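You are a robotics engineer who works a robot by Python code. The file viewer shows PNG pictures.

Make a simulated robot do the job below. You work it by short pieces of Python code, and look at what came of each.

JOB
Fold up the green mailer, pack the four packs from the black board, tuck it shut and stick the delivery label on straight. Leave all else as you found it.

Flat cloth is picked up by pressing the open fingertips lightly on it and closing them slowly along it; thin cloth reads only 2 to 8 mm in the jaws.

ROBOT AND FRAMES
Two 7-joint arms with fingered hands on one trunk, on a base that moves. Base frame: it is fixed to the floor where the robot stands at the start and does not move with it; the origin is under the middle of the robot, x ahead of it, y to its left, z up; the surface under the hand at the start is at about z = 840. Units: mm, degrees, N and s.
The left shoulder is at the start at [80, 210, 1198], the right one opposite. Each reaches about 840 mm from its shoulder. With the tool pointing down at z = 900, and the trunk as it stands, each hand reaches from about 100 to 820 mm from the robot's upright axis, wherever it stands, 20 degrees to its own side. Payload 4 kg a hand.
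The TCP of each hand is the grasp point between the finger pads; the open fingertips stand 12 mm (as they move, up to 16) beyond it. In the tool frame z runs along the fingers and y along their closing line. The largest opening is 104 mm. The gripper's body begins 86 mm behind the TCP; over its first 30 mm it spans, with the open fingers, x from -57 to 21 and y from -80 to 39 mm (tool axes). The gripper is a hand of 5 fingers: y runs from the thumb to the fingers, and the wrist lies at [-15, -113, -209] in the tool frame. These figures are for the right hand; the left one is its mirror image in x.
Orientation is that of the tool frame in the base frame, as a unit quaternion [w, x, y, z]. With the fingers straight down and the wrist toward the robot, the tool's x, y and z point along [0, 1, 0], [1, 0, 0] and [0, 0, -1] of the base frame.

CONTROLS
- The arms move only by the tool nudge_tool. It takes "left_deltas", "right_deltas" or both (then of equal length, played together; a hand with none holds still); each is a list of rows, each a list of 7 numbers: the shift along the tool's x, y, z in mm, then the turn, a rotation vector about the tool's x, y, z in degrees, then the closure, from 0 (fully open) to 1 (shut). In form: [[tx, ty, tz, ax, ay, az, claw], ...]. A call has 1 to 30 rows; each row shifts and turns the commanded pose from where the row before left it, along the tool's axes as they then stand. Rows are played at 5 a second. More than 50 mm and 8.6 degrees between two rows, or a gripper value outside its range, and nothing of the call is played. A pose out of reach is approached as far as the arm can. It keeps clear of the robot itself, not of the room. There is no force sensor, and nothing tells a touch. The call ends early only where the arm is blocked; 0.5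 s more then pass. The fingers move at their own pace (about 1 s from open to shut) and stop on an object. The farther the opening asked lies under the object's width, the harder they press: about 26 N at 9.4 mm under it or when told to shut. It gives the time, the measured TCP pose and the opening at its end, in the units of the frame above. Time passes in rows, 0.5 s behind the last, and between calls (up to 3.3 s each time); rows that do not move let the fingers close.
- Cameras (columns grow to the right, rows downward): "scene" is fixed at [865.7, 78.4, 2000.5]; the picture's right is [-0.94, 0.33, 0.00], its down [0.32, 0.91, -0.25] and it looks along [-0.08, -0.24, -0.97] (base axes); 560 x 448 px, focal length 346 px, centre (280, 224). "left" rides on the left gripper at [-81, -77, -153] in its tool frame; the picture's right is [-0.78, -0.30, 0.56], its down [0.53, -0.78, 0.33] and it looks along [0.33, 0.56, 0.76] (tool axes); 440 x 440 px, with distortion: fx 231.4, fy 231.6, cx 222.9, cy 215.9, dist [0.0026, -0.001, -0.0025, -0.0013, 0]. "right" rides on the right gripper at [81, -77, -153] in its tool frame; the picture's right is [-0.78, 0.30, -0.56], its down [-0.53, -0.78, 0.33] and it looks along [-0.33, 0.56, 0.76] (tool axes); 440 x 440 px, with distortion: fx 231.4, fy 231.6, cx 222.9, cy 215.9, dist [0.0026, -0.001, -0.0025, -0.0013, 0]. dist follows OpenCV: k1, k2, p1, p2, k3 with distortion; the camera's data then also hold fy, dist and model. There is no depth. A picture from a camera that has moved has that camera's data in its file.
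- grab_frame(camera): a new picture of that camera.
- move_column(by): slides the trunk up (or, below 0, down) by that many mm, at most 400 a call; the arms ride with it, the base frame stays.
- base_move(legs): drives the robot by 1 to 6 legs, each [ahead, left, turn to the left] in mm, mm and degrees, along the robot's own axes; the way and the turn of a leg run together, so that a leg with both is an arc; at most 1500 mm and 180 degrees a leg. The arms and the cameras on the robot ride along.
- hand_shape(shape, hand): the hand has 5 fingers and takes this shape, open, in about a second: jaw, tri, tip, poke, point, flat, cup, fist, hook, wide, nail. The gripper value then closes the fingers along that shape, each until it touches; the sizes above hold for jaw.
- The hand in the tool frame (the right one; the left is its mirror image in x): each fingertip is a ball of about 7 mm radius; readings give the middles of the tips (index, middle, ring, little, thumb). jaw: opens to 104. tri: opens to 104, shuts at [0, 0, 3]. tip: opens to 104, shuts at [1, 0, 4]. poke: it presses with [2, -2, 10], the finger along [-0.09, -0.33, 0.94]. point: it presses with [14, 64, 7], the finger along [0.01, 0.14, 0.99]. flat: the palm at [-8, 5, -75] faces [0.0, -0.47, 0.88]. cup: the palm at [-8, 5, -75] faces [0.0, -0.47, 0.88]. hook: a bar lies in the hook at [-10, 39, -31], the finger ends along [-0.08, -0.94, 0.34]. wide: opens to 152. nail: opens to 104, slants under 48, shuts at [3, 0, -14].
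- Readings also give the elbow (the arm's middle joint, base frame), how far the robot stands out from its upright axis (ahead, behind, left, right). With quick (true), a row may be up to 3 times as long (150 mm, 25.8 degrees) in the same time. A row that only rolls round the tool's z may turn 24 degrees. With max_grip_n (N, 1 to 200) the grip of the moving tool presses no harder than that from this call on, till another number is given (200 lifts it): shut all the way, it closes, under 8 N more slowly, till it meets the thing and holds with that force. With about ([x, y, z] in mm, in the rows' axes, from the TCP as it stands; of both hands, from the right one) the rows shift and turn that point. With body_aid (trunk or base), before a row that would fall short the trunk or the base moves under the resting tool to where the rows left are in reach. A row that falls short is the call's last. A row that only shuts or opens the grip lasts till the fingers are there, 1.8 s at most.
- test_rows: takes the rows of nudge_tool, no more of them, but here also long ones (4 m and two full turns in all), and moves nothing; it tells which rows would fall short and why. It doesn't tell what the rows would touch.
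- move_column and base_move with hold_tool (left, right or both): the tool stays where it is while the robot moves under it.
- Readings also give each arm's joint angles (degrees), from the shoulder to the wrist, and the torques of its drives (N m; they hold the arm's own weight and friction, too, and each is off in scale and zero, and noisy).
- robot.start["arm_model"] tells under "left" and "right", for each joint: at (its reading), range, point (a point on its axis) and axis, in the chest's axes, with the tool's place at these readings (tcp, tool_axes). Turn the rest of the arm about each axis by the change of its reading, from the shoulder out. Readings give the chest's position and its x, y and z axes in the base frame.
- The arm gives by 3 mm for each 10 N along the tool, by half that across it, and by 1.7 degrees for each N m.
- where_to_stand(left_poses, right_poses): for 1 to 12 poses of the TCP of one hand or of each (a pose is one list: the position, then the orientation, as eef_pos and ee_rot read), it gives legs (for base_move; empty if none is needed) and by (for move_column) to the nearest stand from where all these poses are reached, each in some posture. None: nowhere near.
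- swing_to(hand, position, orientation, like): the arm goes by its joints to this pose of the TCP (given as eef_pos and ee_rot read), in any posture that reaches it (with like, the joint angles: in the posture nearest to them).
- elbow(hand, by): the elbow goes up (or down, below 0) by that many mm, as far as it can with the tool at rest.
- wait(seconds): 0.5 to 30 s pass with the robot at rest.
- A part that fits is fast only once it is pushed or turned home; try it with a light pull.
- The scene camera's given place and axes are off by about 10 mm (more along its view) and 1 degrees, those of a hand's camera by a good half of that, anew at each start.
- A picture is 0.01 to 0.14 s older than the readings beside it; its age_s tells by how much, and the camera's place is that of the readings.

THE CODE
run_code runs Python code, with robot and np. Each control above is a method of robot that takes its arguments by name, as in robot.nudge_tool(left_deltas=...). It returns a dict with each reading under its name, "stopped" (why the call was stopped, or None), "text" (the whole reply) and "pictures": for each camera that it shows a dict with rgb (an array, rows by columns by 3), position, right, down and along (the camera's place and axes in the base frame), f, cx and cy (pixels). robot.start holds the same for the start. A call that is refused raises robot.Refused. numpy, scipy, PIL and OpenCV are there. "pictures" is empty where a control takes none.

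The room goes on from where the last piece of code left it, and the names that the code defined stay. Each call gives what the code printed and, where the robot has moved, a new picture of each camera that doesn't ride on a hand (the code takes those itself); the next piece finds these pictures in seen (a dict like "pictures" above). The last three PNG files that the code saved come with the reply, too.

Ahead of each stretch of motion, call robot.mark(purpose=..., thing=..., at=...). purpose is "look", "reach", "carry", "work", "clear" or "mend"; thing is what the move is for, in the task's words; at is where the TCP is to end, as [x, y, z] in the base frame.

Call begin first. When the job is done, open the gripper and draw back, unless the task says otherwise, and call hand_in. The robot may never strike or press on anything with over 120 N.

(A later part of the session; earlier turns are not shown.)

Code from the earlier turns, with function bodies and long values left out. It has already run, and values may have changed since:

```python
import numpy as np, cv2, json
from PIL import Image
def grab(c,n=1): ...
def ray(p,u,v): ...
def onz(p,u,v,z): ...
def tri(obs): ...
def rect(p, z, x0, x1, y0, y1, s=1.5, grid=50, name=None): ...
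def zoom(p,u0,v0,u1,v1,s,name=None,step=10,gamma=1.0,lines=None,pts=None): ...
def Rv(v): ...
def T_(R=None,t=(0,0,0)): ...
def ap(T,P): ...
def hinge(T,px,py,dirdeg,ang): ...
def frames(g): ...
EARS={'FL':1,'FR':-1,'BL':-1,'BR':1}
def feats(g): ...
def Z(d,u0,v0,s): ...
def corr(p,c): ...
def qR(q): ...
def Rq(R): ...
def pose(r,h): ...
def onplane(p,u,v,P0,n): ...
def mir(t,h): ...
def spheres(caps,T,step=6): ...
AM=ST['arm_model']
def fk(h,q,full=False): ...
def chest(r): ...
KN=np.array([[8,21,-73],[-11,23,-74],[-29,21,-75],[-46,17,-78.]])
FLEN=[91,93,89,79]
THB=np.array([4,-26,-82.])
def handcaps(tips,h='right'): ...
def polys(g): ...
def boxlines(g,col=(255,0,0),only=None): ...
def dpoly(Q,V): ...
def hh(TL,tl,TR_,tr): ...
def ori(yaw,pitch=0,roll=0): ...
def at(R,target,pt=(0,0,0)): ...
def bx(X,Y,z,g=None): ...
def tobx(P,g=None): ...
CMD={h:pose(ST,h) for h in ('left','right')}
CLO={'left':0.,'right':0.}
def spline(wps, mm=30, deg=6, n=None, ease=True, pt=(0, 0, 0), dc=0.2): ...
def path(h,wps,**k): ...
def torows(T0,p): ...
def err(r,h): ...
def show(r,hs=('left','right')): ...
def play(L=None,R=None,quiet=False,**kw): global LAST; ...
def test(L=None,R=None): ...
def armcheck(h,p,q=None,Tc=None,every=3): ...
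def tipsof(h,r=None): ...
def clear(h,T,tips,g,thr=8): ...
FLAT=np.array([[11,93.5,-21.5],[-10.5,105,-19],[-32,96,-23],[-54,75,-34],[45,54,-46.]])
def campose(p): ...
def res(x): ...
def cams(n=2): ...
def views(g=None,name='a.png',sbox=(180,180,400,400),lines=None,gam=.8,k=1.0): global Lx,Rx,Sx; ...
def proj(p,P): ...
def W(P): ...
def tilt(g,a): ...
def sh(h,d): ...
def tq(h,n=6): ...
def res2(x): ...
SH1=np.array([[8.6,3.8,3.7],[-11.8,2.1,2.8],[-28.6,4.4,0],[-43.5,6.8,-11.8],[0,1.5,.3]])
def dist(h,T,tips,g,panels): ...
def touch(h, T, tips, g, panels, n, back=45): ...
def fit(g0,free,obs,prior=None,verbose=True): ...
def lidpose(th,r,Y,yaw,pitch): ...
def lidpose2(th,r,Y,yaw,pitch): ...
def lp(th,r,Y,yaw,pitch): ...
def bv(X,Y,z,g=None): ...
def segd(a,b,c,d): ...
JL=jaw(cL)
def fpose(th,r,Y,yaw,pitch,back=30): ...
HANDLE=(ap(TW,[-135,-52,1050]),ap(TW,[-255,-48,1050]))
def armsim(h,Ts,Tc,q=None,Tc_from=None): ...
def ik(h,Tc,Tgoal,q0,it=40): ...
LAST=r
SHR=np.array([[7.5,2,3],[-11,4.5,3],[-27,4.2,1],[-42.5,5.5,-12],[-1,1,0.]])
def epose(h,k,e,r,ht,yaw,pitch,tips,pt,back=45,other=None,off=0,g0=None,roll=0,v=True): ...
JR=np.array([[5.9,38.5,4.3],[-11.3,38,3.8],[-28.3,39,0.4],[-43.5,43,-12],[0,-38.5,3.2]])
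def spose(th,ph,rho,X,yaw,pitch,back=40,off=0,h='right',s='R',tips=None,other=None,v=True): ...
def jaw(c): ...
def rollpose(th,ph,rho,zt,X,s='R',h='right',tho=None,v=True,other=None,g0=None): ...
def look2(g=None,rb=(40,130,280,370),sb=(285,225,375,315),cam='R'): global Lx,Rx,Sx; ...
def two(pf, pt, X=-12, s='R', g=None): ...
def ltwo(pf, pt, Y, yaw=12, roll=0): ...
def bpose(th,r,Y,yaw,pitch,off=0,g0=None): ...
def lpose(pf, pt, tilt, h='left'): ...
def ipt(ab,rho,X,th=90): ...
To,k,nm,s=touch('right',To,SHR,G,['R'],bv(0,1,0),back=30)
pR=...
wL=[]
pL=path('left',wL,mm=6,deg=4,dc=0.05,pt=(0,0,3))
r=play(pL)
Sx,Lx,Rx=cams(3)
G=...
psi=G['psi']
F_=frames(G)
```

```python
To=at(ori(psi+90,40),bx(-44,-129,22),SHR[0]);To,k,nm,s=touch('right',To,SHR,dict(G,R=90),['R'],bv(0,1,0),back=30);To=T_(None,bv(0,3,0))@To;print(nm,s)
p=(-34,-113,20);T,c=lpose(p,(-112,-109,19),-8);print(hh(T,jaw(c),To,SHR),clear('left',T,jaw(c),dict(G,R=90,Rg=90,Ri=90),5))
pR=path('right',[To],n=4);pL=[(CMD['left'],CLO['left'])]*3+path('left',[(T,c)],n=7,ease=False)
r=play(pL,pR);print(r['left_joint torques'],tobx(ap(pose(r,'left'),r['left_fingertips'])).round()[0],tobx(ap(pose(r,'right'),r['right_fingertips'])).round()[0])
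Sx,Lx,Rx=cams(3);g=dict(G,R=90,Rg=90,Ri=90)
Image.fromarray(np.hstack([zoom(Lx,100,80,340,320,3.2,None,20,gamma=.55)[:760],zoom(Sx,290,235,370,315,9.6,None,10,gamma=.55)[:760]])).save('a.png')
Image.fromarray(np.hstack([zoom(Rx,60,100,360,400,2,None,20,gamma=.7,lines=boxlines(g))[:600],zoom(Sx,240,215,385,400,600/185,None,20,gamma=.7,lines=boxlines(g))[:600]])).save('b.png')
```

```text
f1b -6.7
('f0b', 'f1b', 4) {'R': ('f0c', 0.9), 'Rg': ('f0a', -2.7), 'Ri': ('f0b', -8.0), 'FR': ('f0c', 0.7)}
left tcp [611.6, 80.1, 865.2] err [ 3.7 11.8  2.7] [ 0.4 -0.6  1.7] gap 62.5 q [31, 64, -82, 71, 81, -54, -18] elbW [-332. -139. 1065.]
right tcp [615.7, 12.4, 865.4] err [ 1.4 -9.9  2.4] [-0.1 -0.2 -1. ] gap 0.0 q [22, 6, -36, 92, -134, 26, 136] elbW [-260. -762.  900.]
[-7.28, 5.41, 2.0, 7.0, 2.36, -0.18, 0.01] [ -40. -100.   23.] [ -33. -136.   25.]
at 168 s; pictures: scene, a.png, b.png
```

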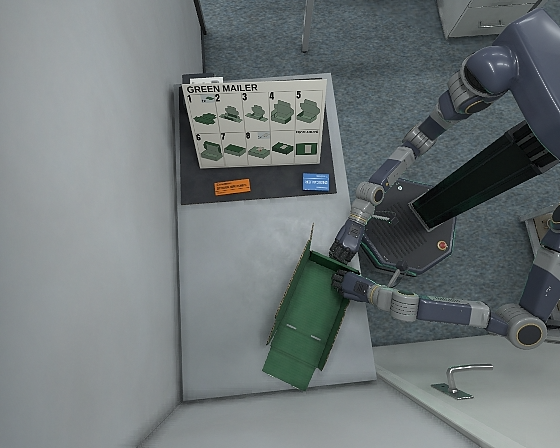

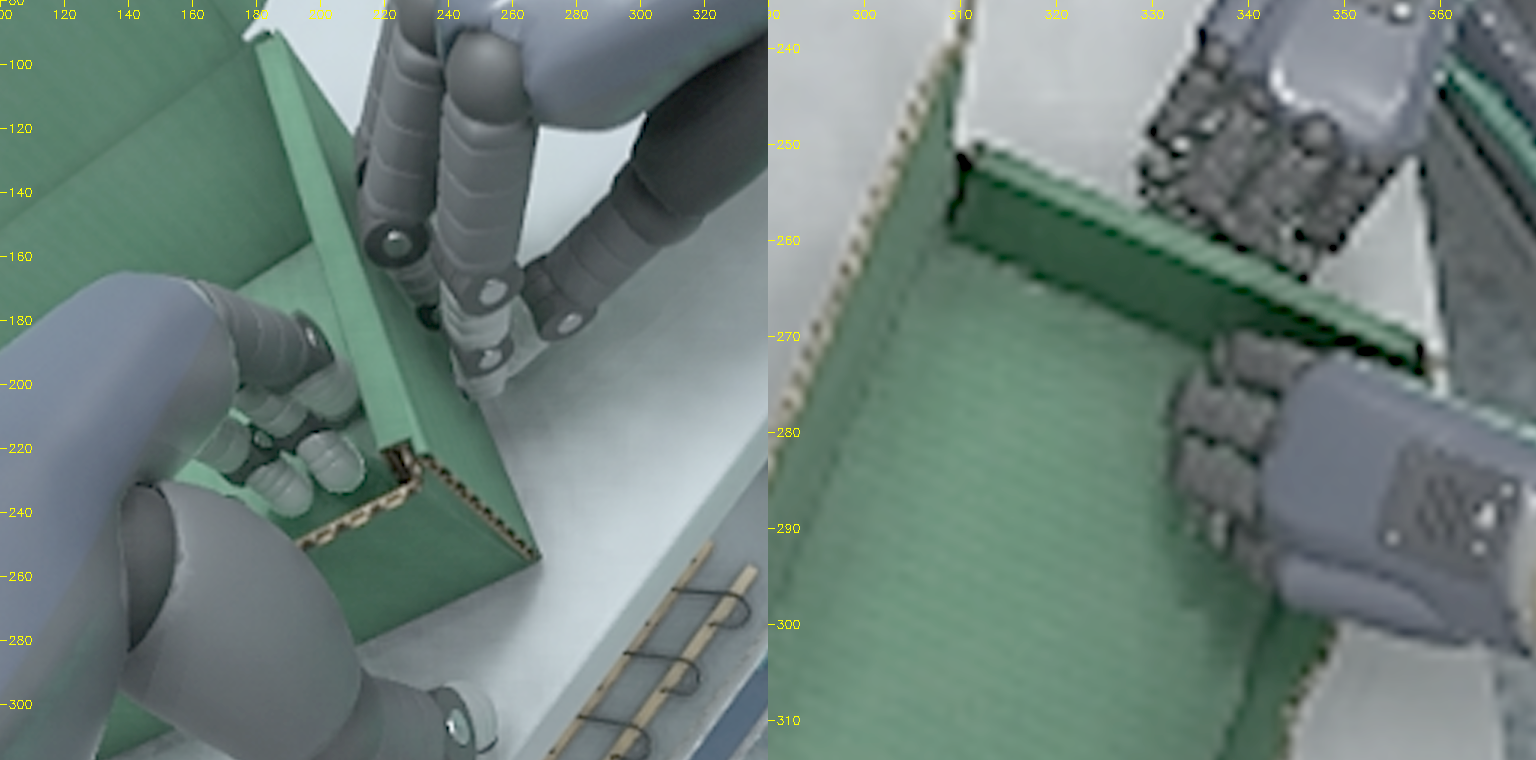

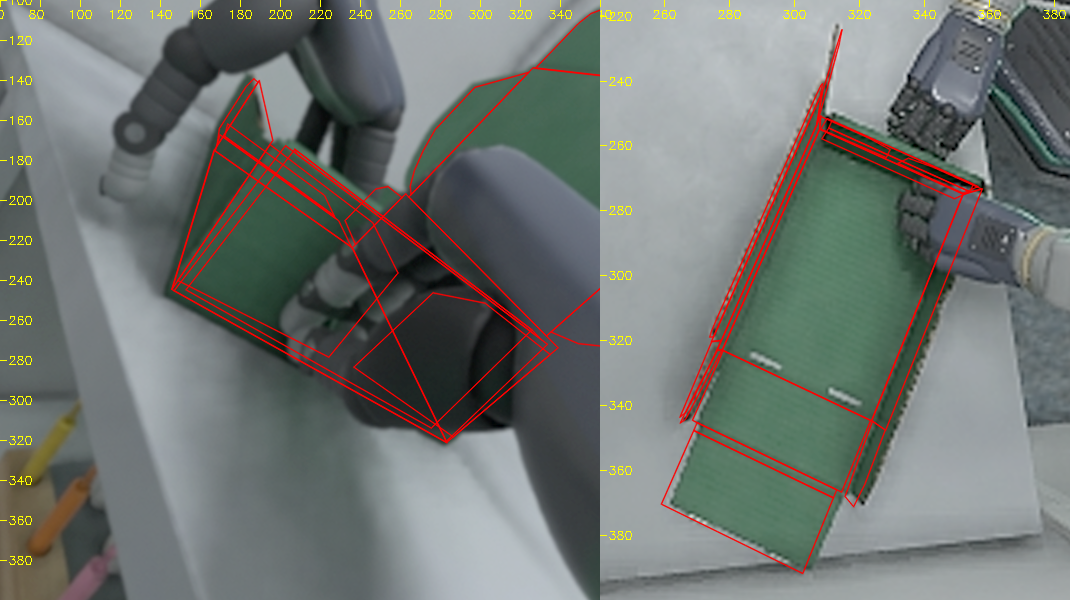

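```python
G=fit(dict(G,R=90,Rg=80,Ri=90,B=85),['X','Y','psi','R','Ri','F'],[(Lx,Z(dict(cFR=(540,559),ftR=(420,487)),100,80,3.2)),(Rx,Z(dict(cFR=(166,294),cBR=(447,441)),60,100,2)),
 (Sx,Z(dict(ioBR=(182,237),irBR=(200,165),irFR=(650,372)),290,235,9.6)|Z(dict(slotBL=(166,361),slotFL=(245,396),ioBL=(70,503),ioFL=(211,572)),240,215,600/185))],prior=dict(X=10,Y=10,psi=6,R=5,Ri=10,F=3));psi=G['psi']
F_=frames(G);print('tip',tobx(ap(F_['Ri'],[73,0,0])).round(),'\nL',tobx(ap(pose(LAST,'left'),LAST['left_fingertips'])).round(),'\nR',tobx(ap(pose(LAST,'right'),LAST['right_fingertips'])).round(),LAST['left_fingertips'][0],LAST['right_fingertips'])
print(dist('left',pose(LAST,'left'),tipsof('left'),G,['Ri','Rg']),dist('right',pose(LAST,'right'),tipsof('right'),G,['R']))
```

```text
X=729.0(0.5) Y=94.3(0.4) psi=-43.3(0.2) R=89.3(1.7) Ri=92.5(1.5) F=84.8(0.7) rms 1.42 {'irFR': [-2.0, -1.3]}
tip [  -0. -103.    3.] 
L [[ -37.  -95.   23.]
 [ -38.  -79.   21.]
 [ -38.  -62.   23.]
 [ -39.  -46.   32.]
 [-115.  -93.   22.]] 
R [[ -31. -132.   25.]
 [ -16. -138.   24.]
 [   2. -136.   28.]
 [  16. -142.   38.]
 [ -26. -139.   21.]] [-5.2, 38.3, 4.0] [[4.9, 4.1, 4.0], [-10.6, -1.4, 1.2], [-27.9, 3.3, 0.1], [-42.8, 5.3, -11.4], [0.0, -4.3, 2.5]]
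(np.float64(1.260871561582917), 'Ri', 'f0c') (np.float64(-1.3810376495289916), 'R', 'f0b')
at 168 s; pictures: none, as the robot has not moved
```

```python
pr=ap(CMD['right'],SHR[0]);Tr=at(Rv([0,0,11])@CMD['right'][:3,:3],pr+bv(-13,6,0),SHR[0])
pR=path('right',[Tr],n=6,ease=False);pL=path('left',[sh('left',bv(2,-12,1))],n=6,ease=False)
r=play(pL,pR);print(r['left_joint torques'],tobx(ap(pose(r,'left'),r['left_fingertips'])).round()[0],tobx(ap(pose(r,'right'),r['right_fingertips'])).round()[:3])
def lookR():
    global Sx,Lx,Rx
    Sx,Lx,Rx=cams(3);g=dict(G,R=90,Rg=90,Ri=90)
    Image.fromarray(np.hstack([zoom(Lx,100,80,340,320,3.2,None,20,gamma=.55)[:760],zoom(Sx,290,235,370,315,9.6,None,10,gamma=.55)[:760]])).save('a.png')
    Image.fromarray(np.hstack([zoom(Rx,60,100,360,400,2,None,20,gamma=.7,lines=boxlines(g))[:600],zoom(Sx,240,215,385,400,600/185,None,20,gamma=.7,lines=boxlines(g))[:600]])).save('b.png')
lookR()
```

```text
left tcp [605.2, 69.0, 863.3] err [ 4.1 10.8 -0.2] [0.4 0.  2. ] gap 62.8 q [31, 64, -82, 73, 80, -54, -16] elbW [-335. -138. 1066.]
right tcp [609.9, 23.0, 867.2] err [ -0.5 -13.3   4.2] [ 0.5 -0.7 -1.8] gap 0.0 q [24, 10, -37, 88, -115, 35, 119] elbW [-241. -762.  901.]
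[-7.98, 6.67, 4.36, 8.73, 2.73, 0.21, 0.03] [ -34. -107.   20.] [[ -45. -129.   27.]
 [ -27. -136.   23.]
 [ -11. -135.   26.]]
at 177 s; pictures: scene, a.png, b.png
```

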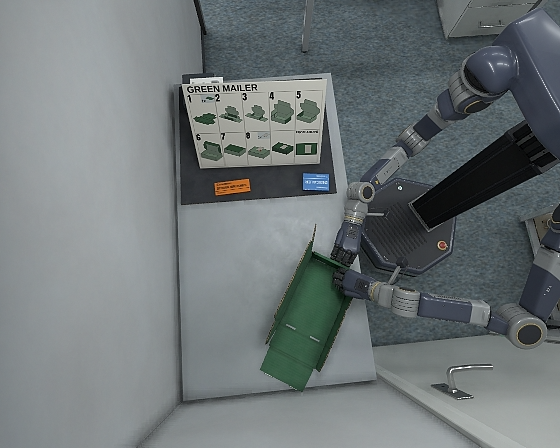

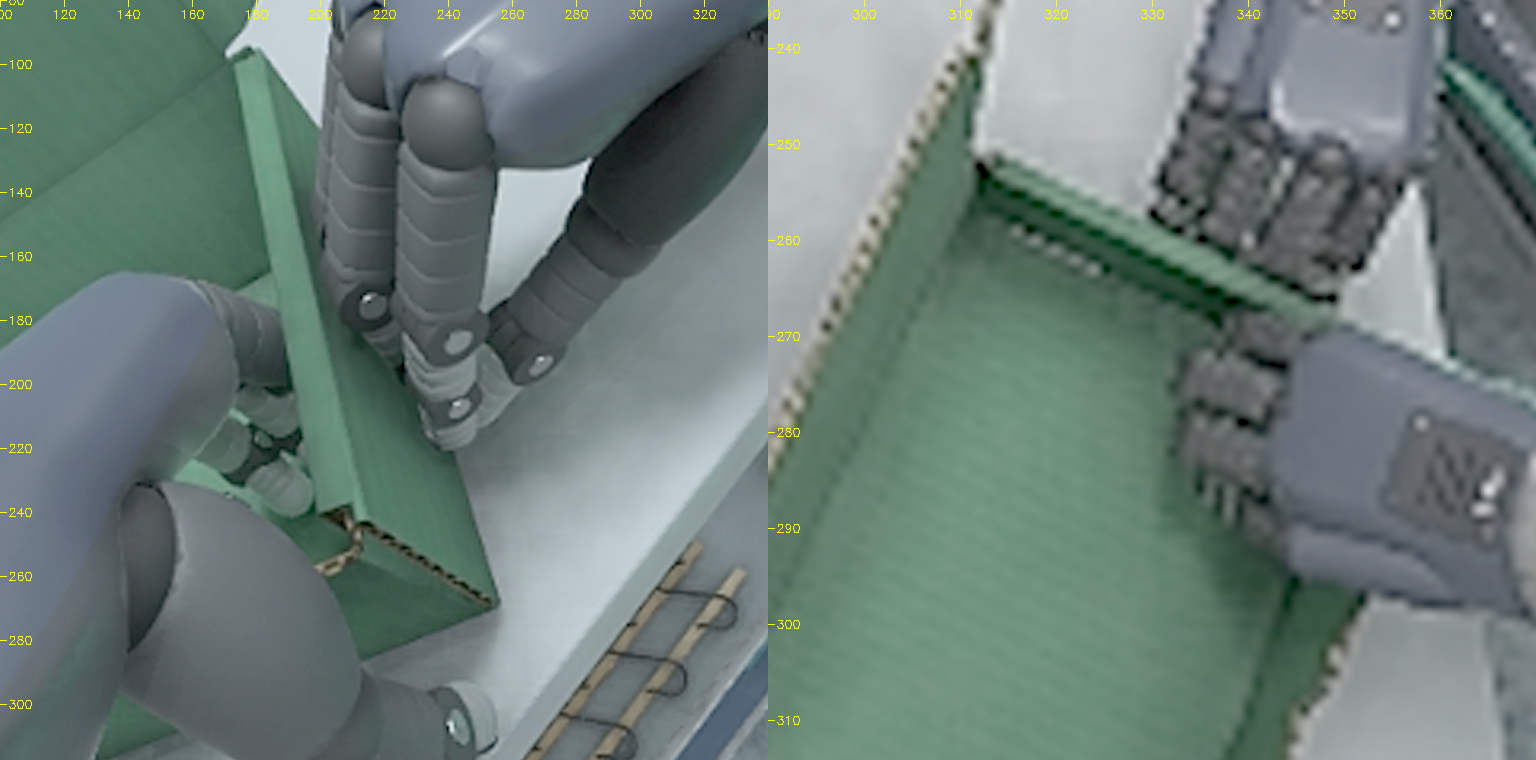

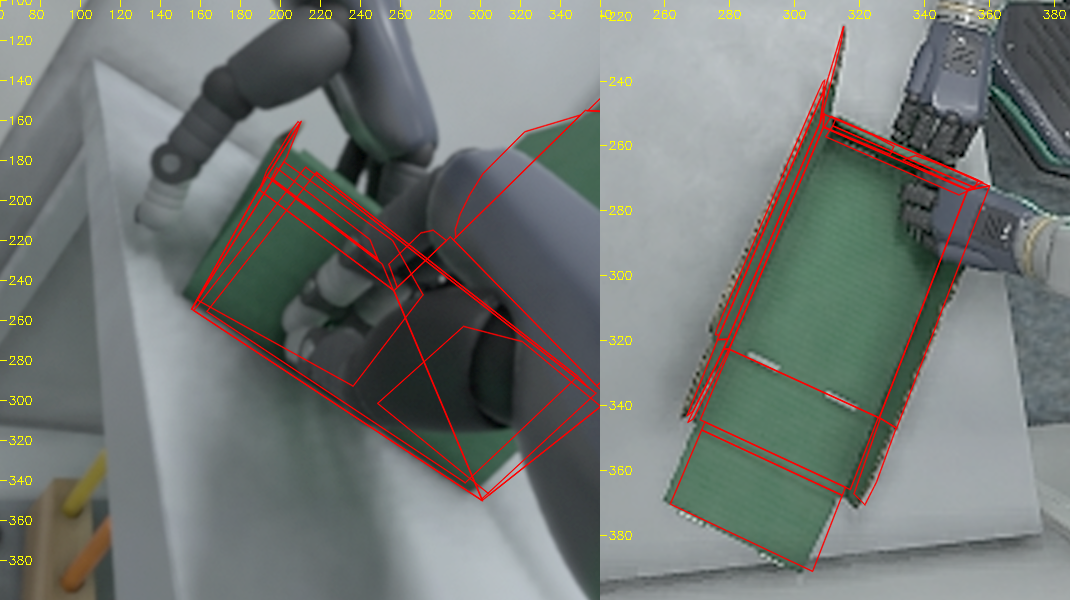

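```python
import inspect
print(G)
print({h:CMD[h].round(2).tolist() for h in CMD}, CLO)
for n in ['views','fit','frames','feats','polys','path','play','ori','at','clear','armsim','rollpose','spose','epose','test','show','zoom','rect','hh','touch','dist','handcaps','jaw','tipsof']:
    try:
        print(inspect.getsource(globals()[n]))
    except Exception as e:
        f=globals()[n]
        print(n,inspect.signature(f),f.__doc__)
views(G)
```

```text
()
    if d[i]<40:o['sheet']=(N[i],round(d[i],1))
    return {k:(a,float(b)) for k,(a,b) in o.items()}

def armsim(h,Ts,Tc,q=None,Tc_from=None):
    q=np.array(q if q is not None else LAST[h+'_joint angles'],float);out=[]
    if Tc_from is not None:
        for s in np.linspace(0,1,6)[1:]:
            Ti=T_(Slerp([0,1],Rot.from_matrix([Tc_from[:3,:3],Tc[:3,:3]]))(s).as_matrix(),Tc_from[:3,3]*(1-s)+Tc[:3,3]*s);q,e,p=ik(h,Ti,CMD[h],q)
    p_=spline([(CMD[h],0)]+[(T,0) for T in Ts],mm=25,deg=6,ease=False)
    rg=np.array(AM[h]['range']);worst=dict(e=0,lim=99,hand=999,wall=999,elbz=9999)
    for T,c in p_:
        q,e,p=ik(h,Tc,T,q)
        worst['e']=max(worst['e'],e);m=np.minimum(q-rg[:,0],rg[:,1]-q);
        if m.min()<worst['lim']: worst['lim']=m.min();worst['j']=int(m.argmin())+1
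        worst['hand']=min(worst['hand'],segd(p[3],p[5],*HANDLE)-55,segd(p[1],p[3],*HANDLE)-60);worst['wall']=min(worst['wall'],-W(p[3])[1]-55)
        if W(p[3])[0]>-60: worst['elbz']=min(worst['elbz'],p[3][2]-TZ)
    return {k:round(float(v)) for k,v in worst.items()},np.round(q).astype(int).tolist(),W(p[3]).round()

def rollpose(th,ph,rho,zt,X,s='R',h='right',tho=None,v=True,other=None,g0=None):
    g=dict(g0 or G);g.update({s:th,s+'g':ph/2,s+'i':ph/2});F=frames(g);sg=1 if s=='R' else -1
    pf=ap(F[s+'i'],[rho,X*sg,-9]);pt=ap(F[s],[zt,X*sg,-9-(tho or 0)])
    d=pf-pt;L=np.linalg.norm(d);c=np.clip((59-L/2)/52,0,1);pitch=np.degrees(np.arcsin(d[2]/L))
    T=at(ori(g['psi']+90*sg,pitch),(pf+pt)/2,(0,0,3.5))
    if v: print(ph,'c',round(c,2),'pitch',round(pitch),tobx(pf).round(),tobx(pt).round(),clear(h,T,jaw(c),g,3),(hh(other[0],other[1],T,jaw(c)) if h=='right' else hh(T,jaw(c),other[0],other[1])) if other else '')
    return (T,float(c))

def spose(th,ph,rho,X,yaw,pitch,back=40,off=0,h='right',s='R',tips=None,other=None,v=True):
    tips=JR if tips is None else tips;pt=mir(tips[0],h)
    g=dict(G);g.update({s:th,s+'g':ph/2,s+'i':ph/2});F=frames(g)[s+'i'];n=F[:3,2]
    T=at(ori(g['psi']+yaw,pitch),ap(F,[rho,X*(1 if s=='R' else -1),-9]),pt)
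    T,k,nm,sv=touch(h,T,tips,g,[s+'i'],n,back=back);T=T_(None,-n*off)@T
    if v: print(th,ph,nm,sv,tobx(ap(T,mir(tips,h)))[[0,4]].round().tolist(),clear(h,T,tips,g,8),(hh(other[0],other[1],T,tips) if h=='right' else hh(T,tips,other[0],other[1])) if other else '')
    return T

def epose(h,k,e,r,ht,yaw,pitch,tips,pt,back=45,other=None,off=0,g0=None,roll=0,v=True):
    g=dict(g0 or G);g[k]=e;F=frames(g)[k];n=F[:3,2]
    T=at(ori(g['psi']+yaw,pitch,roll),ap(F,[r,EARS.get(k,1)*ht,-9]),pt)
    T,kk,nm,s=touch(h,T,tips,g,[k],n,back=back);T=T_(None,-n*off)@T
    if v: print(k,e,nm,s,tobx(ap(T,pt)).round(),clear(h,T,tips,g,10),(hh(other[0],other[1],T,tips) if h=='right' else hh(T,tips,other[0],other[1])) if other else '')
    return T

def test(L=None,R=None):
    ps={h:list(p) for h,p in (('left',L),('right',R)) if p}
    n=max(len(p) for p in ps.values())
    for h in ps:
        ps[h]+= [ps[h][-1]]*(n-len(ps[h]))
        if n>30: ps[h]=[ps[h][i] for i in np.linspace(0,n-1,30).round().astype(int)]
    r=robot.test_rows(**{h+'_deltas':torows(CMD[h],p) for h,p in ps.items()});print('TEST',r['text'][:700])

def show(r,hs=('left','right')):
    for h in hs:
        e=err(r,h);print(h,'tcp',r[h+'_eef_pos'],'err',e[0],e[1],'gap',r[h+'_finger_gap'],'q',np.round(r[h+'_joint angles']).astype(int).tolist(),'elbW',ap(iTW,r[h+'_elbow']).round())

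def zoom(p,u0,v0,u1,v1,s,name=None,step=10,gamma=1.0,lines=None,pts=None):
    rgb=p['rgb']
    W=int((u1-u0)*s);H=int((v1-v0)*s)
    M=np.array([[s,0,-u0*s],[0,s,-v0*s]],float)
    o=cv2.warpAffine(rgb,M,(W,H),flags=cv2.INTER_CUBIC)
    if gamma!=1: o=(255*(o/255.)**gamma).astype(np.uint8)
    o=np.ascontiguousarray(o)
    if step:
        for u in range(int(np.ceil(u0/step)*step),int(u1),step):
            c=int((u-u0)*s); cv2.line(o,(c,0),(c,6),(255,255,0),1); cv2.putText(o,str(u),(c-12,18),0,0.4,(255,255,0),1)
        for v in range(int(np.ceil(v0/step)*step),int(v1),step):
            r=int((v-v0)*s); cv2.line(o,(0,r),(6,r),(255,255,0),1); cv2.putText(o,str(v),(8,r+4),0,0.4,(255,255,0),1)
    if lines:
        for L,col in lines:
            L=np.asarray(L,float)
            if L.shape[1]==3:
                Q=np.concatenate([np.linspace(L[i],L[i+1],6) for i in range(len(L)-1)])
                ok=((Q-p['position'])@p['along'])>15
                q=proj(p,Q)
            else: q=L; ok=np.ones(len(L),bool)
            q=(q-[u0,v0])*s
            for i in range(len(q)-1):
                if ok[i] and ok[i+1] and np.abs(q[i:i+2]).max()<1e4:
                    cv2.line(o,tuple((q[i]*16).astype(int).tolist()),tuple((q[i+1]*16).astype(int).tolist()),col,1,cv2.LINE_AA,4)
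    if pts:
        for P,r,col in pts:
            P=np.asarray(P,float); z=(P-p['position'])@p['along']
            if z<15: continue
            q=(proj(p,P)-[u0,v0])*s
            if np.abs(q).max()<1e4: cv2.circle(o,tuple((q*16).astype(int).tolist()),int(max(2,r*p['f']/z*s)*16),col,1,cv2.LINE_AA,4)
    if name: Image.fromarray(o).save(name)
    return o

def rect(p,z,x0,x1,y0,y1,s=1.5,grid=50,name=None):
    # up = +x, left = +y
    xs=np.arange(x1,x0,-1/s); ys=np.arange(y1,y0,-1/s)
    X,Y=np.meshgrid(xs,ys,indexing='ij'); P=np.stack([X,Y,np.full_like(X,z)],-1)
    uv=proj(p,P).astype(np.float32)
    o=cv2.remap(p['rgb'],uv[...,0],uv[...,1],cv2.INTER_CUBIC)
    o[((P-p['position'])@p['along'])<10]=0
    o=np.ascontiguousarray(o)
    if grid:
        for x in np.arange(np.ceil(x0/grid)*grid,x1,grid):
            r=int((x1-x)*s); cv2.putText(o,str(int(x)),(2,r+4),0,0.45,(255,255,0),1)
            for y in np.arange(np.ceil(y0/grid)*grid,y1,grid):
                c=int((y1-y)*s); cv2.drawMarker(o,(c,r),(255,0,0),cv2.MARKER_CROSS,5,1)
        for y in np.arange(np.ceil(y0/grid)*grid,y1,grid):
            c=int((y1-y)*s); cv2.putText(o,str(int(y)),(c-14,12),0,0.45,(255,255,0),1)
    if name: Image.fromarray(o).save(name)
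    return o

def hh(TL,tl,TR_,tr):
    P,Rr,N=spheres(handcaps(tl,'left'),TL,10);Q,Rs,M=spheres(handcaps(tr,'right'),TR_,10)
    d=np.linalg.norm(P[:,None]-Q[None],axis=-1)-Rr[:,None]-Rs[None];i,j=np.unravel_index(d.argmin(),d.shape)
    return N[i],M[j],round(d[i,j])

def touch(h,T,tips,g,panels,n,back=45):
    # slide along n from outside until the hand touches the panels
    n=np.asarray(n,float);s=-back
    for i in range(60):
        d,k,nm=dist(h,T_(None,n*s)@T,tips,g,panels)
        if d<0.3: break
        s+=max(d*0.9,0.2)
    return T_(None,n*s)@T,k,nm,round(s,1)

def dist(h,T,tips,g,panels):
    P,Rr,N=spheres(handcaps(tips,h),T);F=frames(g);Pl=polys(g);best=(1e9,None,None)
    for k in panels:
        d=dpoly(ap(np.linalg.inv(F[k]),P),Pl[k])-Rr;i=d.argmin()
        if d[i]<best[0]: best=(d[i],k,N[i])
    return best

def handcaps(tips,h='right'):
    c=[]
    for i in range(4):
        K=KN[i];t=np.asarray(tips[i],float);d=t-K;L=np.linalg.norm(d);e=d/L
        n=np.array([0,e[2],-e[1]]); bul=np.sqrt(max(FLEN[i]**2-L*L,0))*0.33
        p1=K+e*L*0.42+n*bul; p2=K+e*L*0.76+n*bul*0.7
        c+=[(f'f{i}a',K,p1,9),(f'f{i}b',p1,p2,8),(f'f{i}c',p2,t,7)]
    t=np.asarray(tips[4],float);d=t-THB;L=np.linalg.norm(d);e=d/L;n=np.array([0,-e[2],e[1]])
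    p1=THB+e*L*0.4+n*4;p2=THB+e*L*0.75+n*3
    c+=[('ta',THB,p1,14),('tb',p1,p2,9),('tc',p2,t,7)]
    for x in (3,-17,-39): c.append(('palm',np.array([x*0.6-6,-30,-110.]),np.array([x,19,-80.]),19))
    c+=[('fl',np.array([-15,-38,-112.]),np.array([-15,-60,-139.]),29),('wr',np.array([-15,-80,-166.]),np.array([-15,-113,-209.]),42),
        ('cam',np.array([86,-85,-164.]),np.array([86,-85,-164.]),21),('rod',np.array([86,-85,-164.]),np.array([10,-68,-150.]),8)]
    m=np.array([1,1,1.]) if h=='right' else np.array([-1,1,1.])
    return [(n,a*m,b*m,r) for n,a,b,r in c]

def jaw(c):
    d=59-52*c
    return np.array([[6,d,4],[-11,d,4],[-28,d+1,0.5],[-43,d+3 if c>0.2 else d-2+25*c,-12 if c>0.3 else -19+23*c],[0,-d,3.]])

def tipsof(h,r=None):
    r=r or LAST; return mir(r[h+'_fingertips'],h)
at 181 s; pictures: a.png, s.png
```

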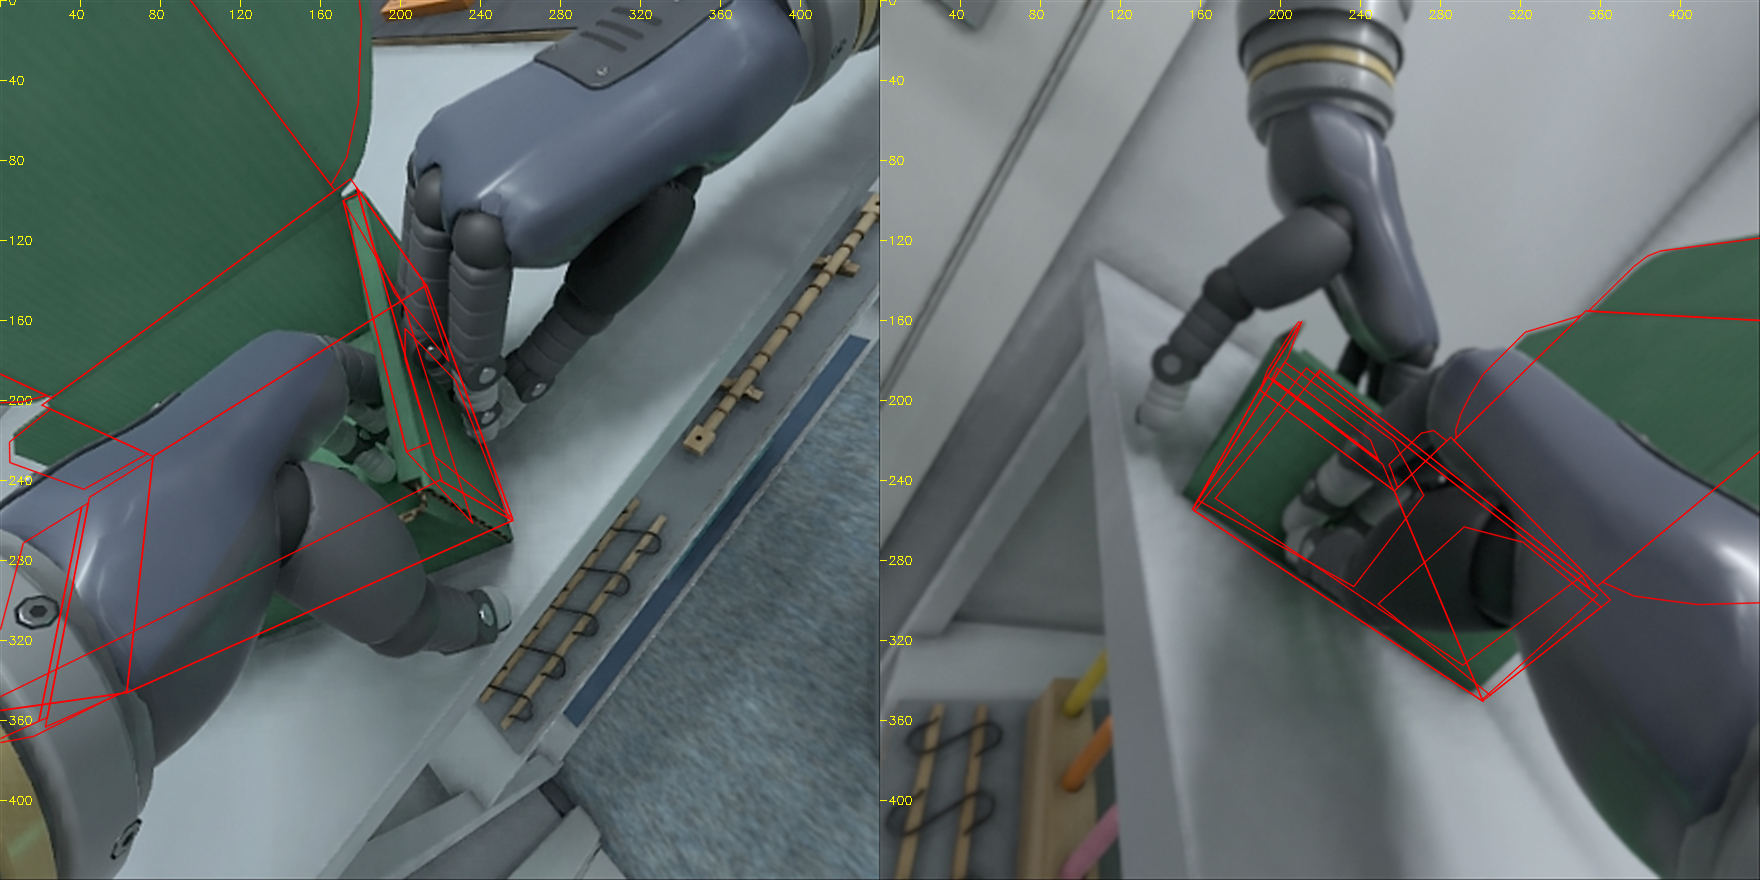

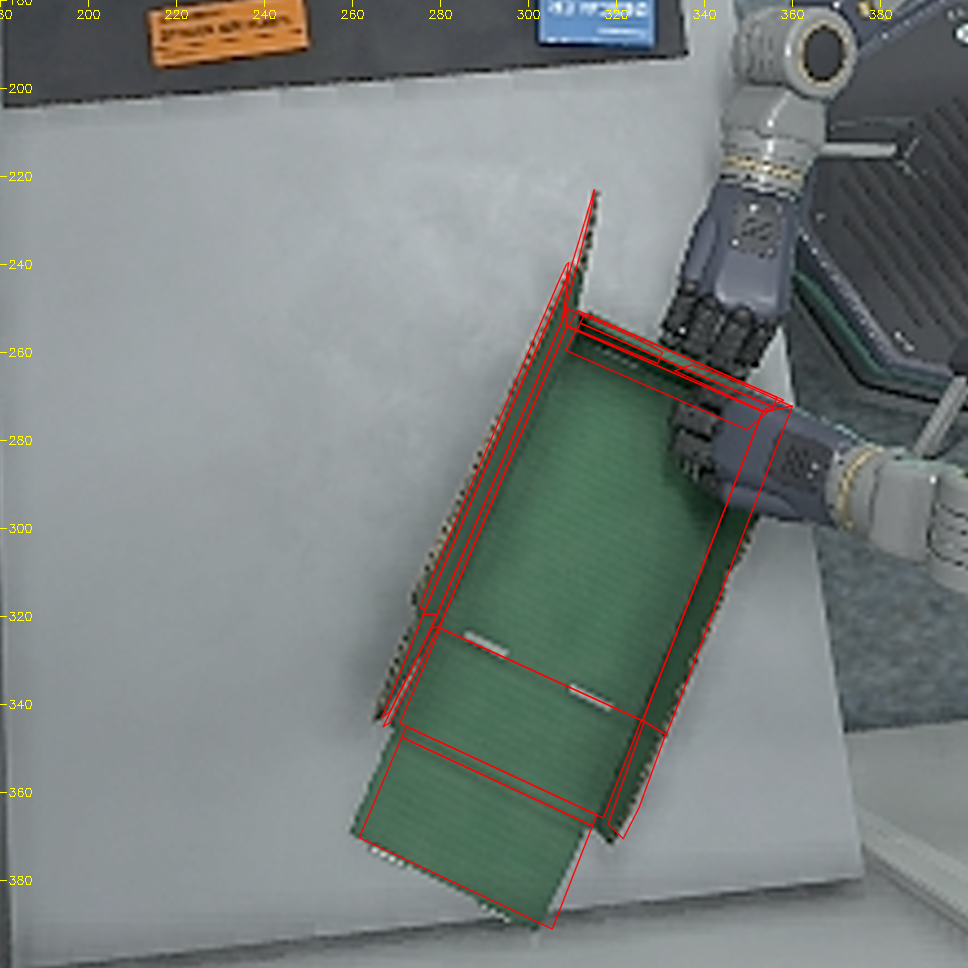

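```python
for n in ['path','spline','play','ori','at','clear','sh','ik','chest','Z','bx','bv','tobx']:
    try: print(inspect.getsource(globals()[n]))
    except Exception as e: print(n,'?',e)
zoom(Sx,295,240,370,300,12,'s.png',gamma=0.6)
zoom(Lx,140,80,280,300,5,'a.png',gamma=0.6)
print(LAST['text'][:3000])
```

```text
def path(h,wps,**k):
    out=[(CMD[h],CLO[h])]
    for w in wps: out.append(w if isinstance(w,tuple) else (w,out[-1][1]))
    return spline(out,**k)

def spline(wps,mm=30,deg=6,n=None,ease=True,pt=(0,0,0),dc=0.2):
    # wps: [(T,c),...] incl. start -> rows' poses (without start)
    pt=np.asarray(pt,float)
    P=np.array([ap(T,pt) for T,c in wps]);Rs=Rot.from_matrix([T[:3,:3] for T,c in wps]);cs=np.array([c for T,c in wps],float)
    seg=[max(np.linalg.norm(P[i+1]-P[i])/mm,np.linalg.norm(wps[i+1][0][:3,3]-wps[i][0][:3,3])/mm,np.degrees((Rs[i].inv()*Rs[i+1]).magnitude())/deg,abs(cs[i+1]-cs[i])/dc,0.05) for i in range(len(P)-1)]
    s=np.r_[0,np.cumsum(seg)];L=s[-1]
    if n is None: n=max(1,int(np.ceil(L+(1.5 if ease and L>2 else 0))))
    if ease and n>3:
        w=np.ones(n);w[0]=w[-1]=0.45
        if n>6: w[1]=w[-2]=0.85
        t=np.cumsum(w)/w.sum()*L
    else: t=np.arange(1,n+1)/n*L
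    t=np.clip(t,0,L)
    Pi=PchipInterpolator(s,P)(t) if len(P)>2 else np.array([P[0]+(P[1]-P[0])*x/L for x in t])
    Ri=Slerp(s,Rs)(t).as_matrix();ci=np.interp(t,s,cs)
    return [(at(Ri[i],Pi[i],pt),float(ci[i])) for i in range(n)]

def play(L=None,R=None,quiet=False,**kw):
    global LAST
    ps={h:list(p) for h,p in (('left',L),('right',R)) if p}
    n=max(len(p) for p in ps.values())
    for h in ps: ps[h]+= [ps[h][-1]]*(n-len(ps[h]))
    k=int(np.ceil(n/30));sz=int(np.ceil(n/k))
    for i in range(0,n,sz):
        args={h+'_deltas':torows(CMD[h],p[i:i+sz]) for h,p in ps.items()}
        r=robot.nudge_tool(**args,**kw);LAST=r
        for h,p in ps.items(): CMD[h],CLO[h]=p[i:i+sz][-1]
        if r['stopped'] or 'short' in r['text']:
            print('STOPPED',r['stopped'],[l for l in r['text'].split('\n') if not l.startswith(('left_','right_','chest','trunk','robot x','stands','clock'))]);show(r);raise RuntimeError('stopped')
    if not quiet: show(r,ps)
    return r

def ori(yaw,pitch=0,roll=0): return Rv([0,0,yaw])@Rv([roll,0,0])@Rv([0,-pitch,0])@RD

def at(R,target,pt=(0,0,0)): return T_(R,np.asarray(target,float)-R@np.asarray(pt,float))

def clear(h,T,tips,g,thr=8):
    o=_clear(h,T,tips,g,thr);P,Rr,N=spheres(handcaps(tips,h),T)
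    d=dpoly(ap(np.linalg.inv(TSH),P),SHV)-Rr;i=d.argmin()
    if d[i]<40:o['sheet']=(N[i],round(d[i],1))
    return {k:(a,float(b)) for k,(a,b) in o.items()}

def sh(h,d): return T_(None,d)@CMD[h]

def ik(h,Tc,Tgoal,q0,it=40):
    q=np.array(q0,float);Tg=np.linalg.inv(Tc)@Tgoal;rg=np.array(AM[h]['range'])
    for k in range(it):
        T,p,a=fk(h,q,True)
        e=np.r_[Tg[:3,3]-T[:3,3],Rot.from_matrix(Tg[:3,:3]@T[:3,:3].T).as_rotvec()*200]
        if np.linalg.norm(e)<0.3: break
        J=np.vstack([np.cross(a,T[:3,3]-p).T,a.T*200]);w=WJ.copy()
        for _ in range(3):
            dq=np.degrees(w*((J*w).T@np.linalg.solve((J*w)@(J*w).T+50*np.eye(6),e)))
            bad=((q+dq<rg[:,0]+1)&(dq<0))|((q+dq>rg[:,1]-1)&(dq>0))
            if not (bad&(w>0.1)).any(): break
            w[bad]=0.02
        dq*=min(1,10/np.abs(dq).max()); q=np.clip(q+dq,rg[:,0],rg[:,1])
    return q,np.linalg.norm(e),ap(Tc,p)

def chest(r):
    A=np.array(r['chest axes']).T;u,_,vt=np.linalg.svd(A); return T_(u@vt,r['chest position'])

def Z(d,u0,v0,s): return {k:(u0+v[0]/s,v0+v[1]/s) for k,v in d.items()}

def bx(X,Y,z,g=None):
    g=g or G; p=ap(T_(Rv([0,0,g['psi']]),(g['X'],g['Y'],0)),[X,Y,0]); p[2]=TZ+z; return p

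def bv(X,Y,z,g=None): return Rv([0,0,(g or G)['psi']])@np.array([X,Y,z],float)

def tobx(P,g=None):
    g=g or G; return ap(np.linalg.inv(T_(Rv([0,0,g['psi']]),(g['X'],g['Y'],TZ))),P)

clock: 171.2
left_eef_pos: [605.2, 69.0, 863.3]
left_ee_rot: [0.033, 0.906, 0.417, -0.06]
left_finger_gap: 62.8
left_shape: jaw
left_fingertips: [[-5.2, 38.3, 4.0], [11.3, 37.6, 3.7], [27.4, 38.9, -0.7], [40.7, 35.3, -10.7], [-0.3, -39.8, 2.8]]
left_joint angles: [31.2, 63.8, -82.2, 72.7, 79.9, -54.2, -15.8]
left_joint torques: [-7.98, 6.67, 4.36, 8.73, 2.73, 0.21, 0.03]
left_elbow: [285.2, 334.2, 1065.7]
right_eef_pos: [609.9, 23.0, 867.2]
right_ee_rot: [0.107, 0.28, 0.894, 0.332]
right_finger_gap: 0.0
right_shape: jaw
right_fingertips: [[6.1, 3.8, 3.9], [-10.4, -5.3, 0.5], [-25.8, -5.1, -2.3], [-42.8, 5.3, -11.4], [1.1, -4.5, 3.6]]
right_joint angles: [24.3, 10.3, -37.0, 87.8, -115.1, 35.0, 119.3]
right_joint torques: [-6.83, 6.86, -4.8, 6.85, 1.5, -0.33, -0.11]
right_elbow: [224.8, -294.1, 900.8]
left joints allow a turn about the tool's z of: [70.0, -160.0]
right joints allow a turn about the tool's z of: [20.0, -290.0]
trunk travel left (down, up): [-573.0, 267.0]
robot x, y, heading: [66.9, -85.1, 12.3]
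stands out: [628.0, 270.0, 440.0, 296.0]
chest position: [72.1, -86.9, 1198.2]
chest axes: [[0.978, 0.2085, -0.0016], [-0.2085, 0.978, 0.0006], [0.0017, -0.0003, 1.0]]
at 181 s; pictures: s.png, a.png
```

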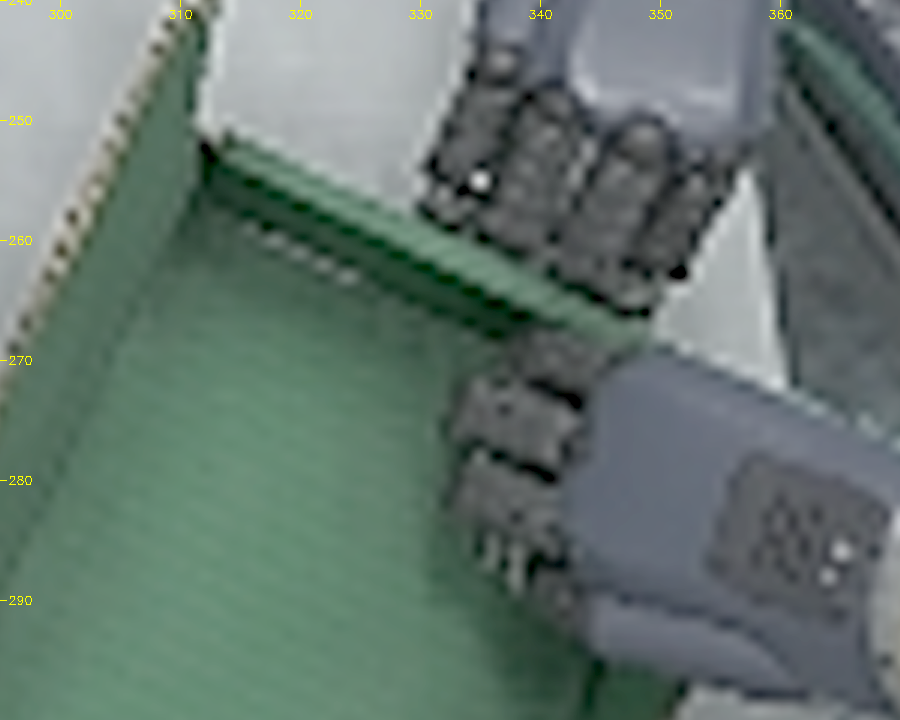

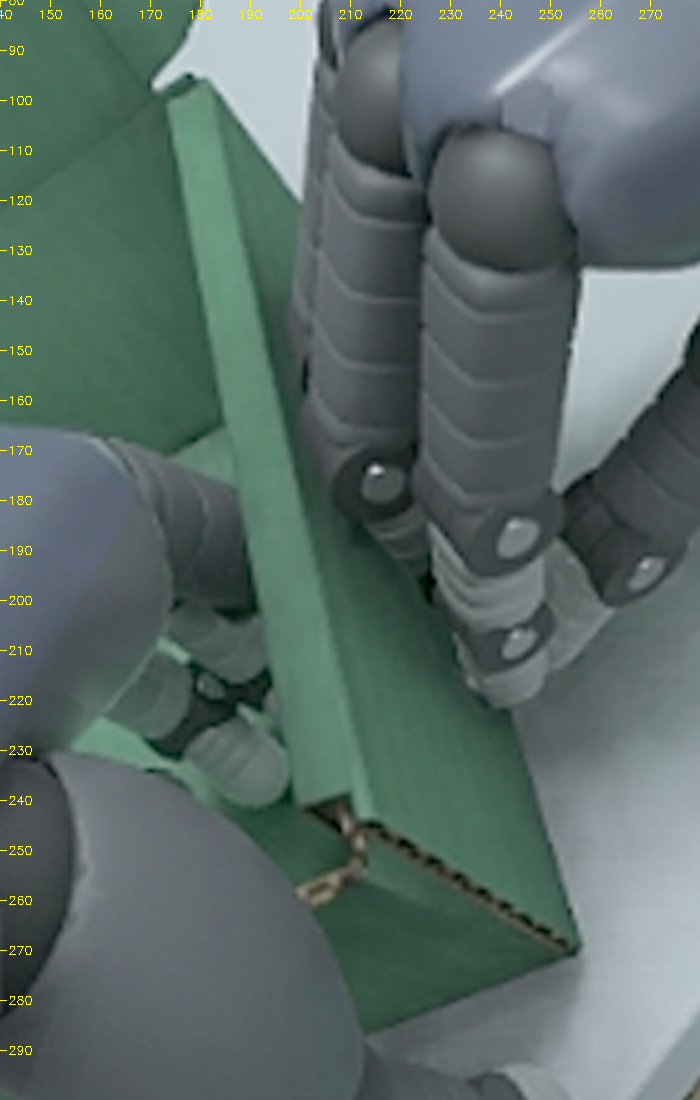

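```python
print(JR,JL,SHR,SH1,FLAT,KN,THB,FLEN,EARS,AM['left']['range'],AM['right']['range'],HANDLE)
zoom(Sx,250,300,350,400,9,'s.png',gamma=0.7)
zoom(Rx,130,130,400,380,3.6,'a.png',gamma=0.6)
```

```text
[[  5.9  38.5   4.3]
 [-11.3  38.    3.8]
 [-28.3  39.    0.4]
 [-43.5  43.  -12. ]
 [  0.  -38.5   3.2]] [[  6.    38.2    3.98]
 [-11.    38.2    4.58]
 [-27.6   39.2    0.58]
 [-42.6   38.2  -15.62]
 [ -0.3  -38.5    3.3 ]] [[  7.5   2.    3. ]
 [-11.    4.5   3. ]
 [-27.    4.2   1. ]
 [-42.5   5.5 -12. ]
 [ -1.    1.    0. ]] [[  8.6   3.8   3.7]
 [-11.8   2.1   2.8]
 [-28.6   4.4   0. ]
 [-43.5   6.8 -11.8]
 [  0.    1.5   0.3]] [[ 11.   93.5 -21.5]
 [-10.5 105.  -19. ]
 [-32.   96.  -23. ]
 [-54.   75.  -34. ]
 [ 45.   54.  -46. ]] [[  8.  21. -73.]
 [-11.  23. -74.]
 [-29.  21. -75.]
 [-46.  17. -78.]] [  4. -26. -82.] [91, 93, 89, 79] {'FL': 1, 'FR': -1, 'BL': -1, 'BR': 1} [[-107.0, 107.0], [-66.0, 124.0], [-147.0, 147.0], [2.0, 147.0], [-164.0, 164.0], [-115.0, 115.0], [-172.0, 172.0]] [[-107.0, 107.0], [-66.0, 124.0], [-147.0, 147.0], [2.0, 147.0], [-164.0, 164.0], [-115.0, 115.0], [-172.0, 172.0]] (array([ 500.39929732,  368.4546818 , 1050.        ]), array([ 384.98911554,  401.56797127, 1050.        ]))
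at 181 s; pictures: s.png, a.png
```

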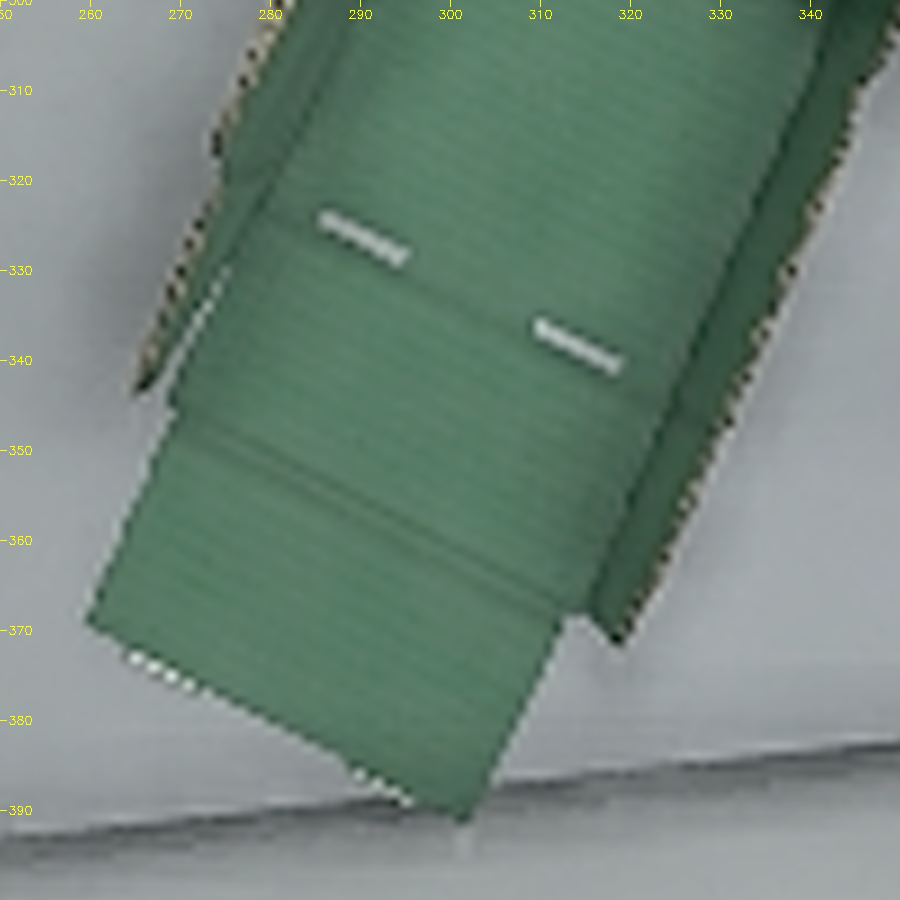

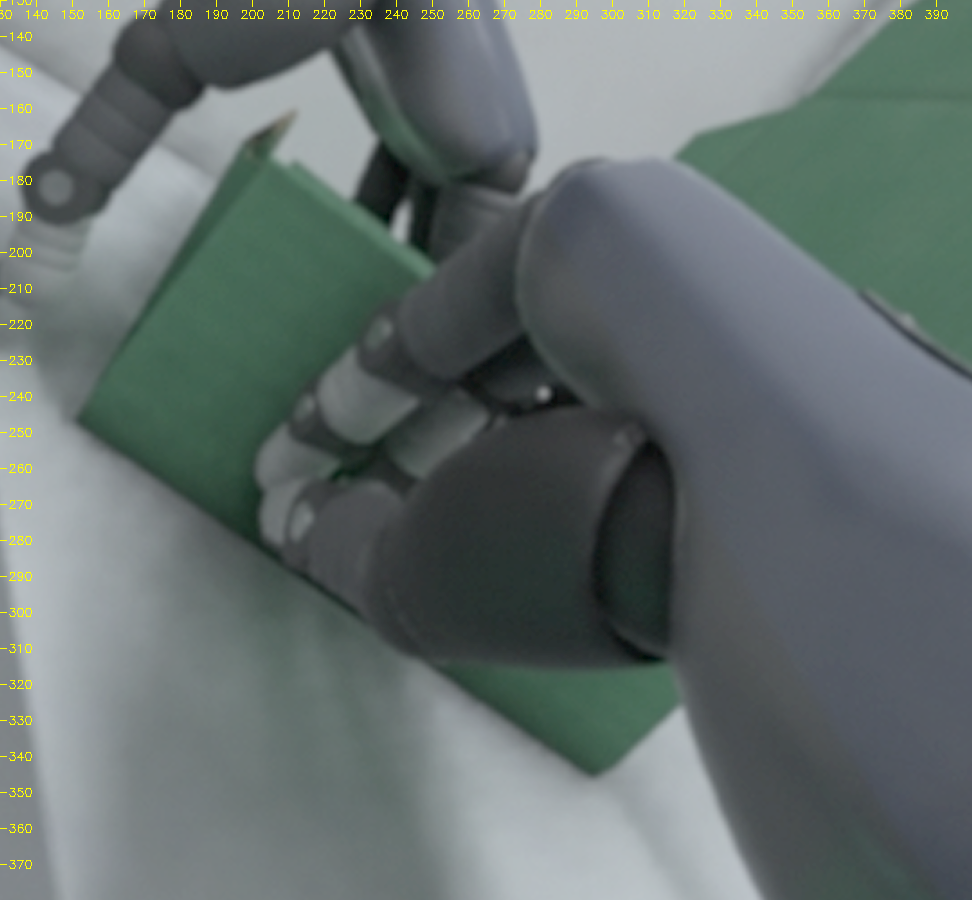

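```python
oS=Z({'slotBL':(364,237),'slotFL':(577,346),'ioBL':(86,621),'ioFL':(468,823)},250,300,9)
oL=Z({'cFR':(580,948)},140,80,5)
oR=Z({'cFR':(76,420),'cBR':(596,776)},130,130,3.6)
G=fit(G,['X','Y','psi'],[(Sx,oS),(Lx,oL),(Rx,oR)])
for h in ('left','right'):
    print(h,tobx(ap(pose(LAST,h),np.array(LAST[h+'_fingertips']))).round(1).tolist(), tobx(CMD[h][:3,3]).round(1),tobx(pose(LAST,h)[:3,3]).round(1))
f=feats(G)
ln=[(np.array([bx(42-14,y,2),bx(42+14,y,2)]),(255,0,0)) for y in (-114.2,-119.2)]+[(np.array([bx(42-14,y,2),bx(42+14,y,2)]),(255,0,0)) for y in (114.2,119.2)]
a=zoom(Sx,305,245,335,275,25,gamma=0.6,lines=ln,step=5);b=zoom(Sx,275,312,305,342,25,gamma=0.6,lines=ln,step=5)
Image.fromarray(np.hstack([a,b])).save('s.png')
```

```text
X=728.9(0.6) Y=97.8(0.5) psi=-45.4(0.2) rms 0.86 {}
left [[-27.5, -110.7, 20.4], [-29.6, -94.5, 18.5], [-29.7, -77.9, 20.6], [-34.7, -63.7, 28.7], [-105.8, -112.4, 20.2]] [ -61.4 -118.8   23.5] [ -66.2 -108.4   23.3]
right [[-37.1, -133.1, 26.7], [-19.2, -139.0, 23.4], [-3.8, -137.8, 25.7], [12.5, -132.8, 39.5], [-31.0, -138.5, 21.5]] [ -39.2 -127.6   23. ] [ -30.1 -137.3   27.2]
at 181 s; pictures: s.png
```

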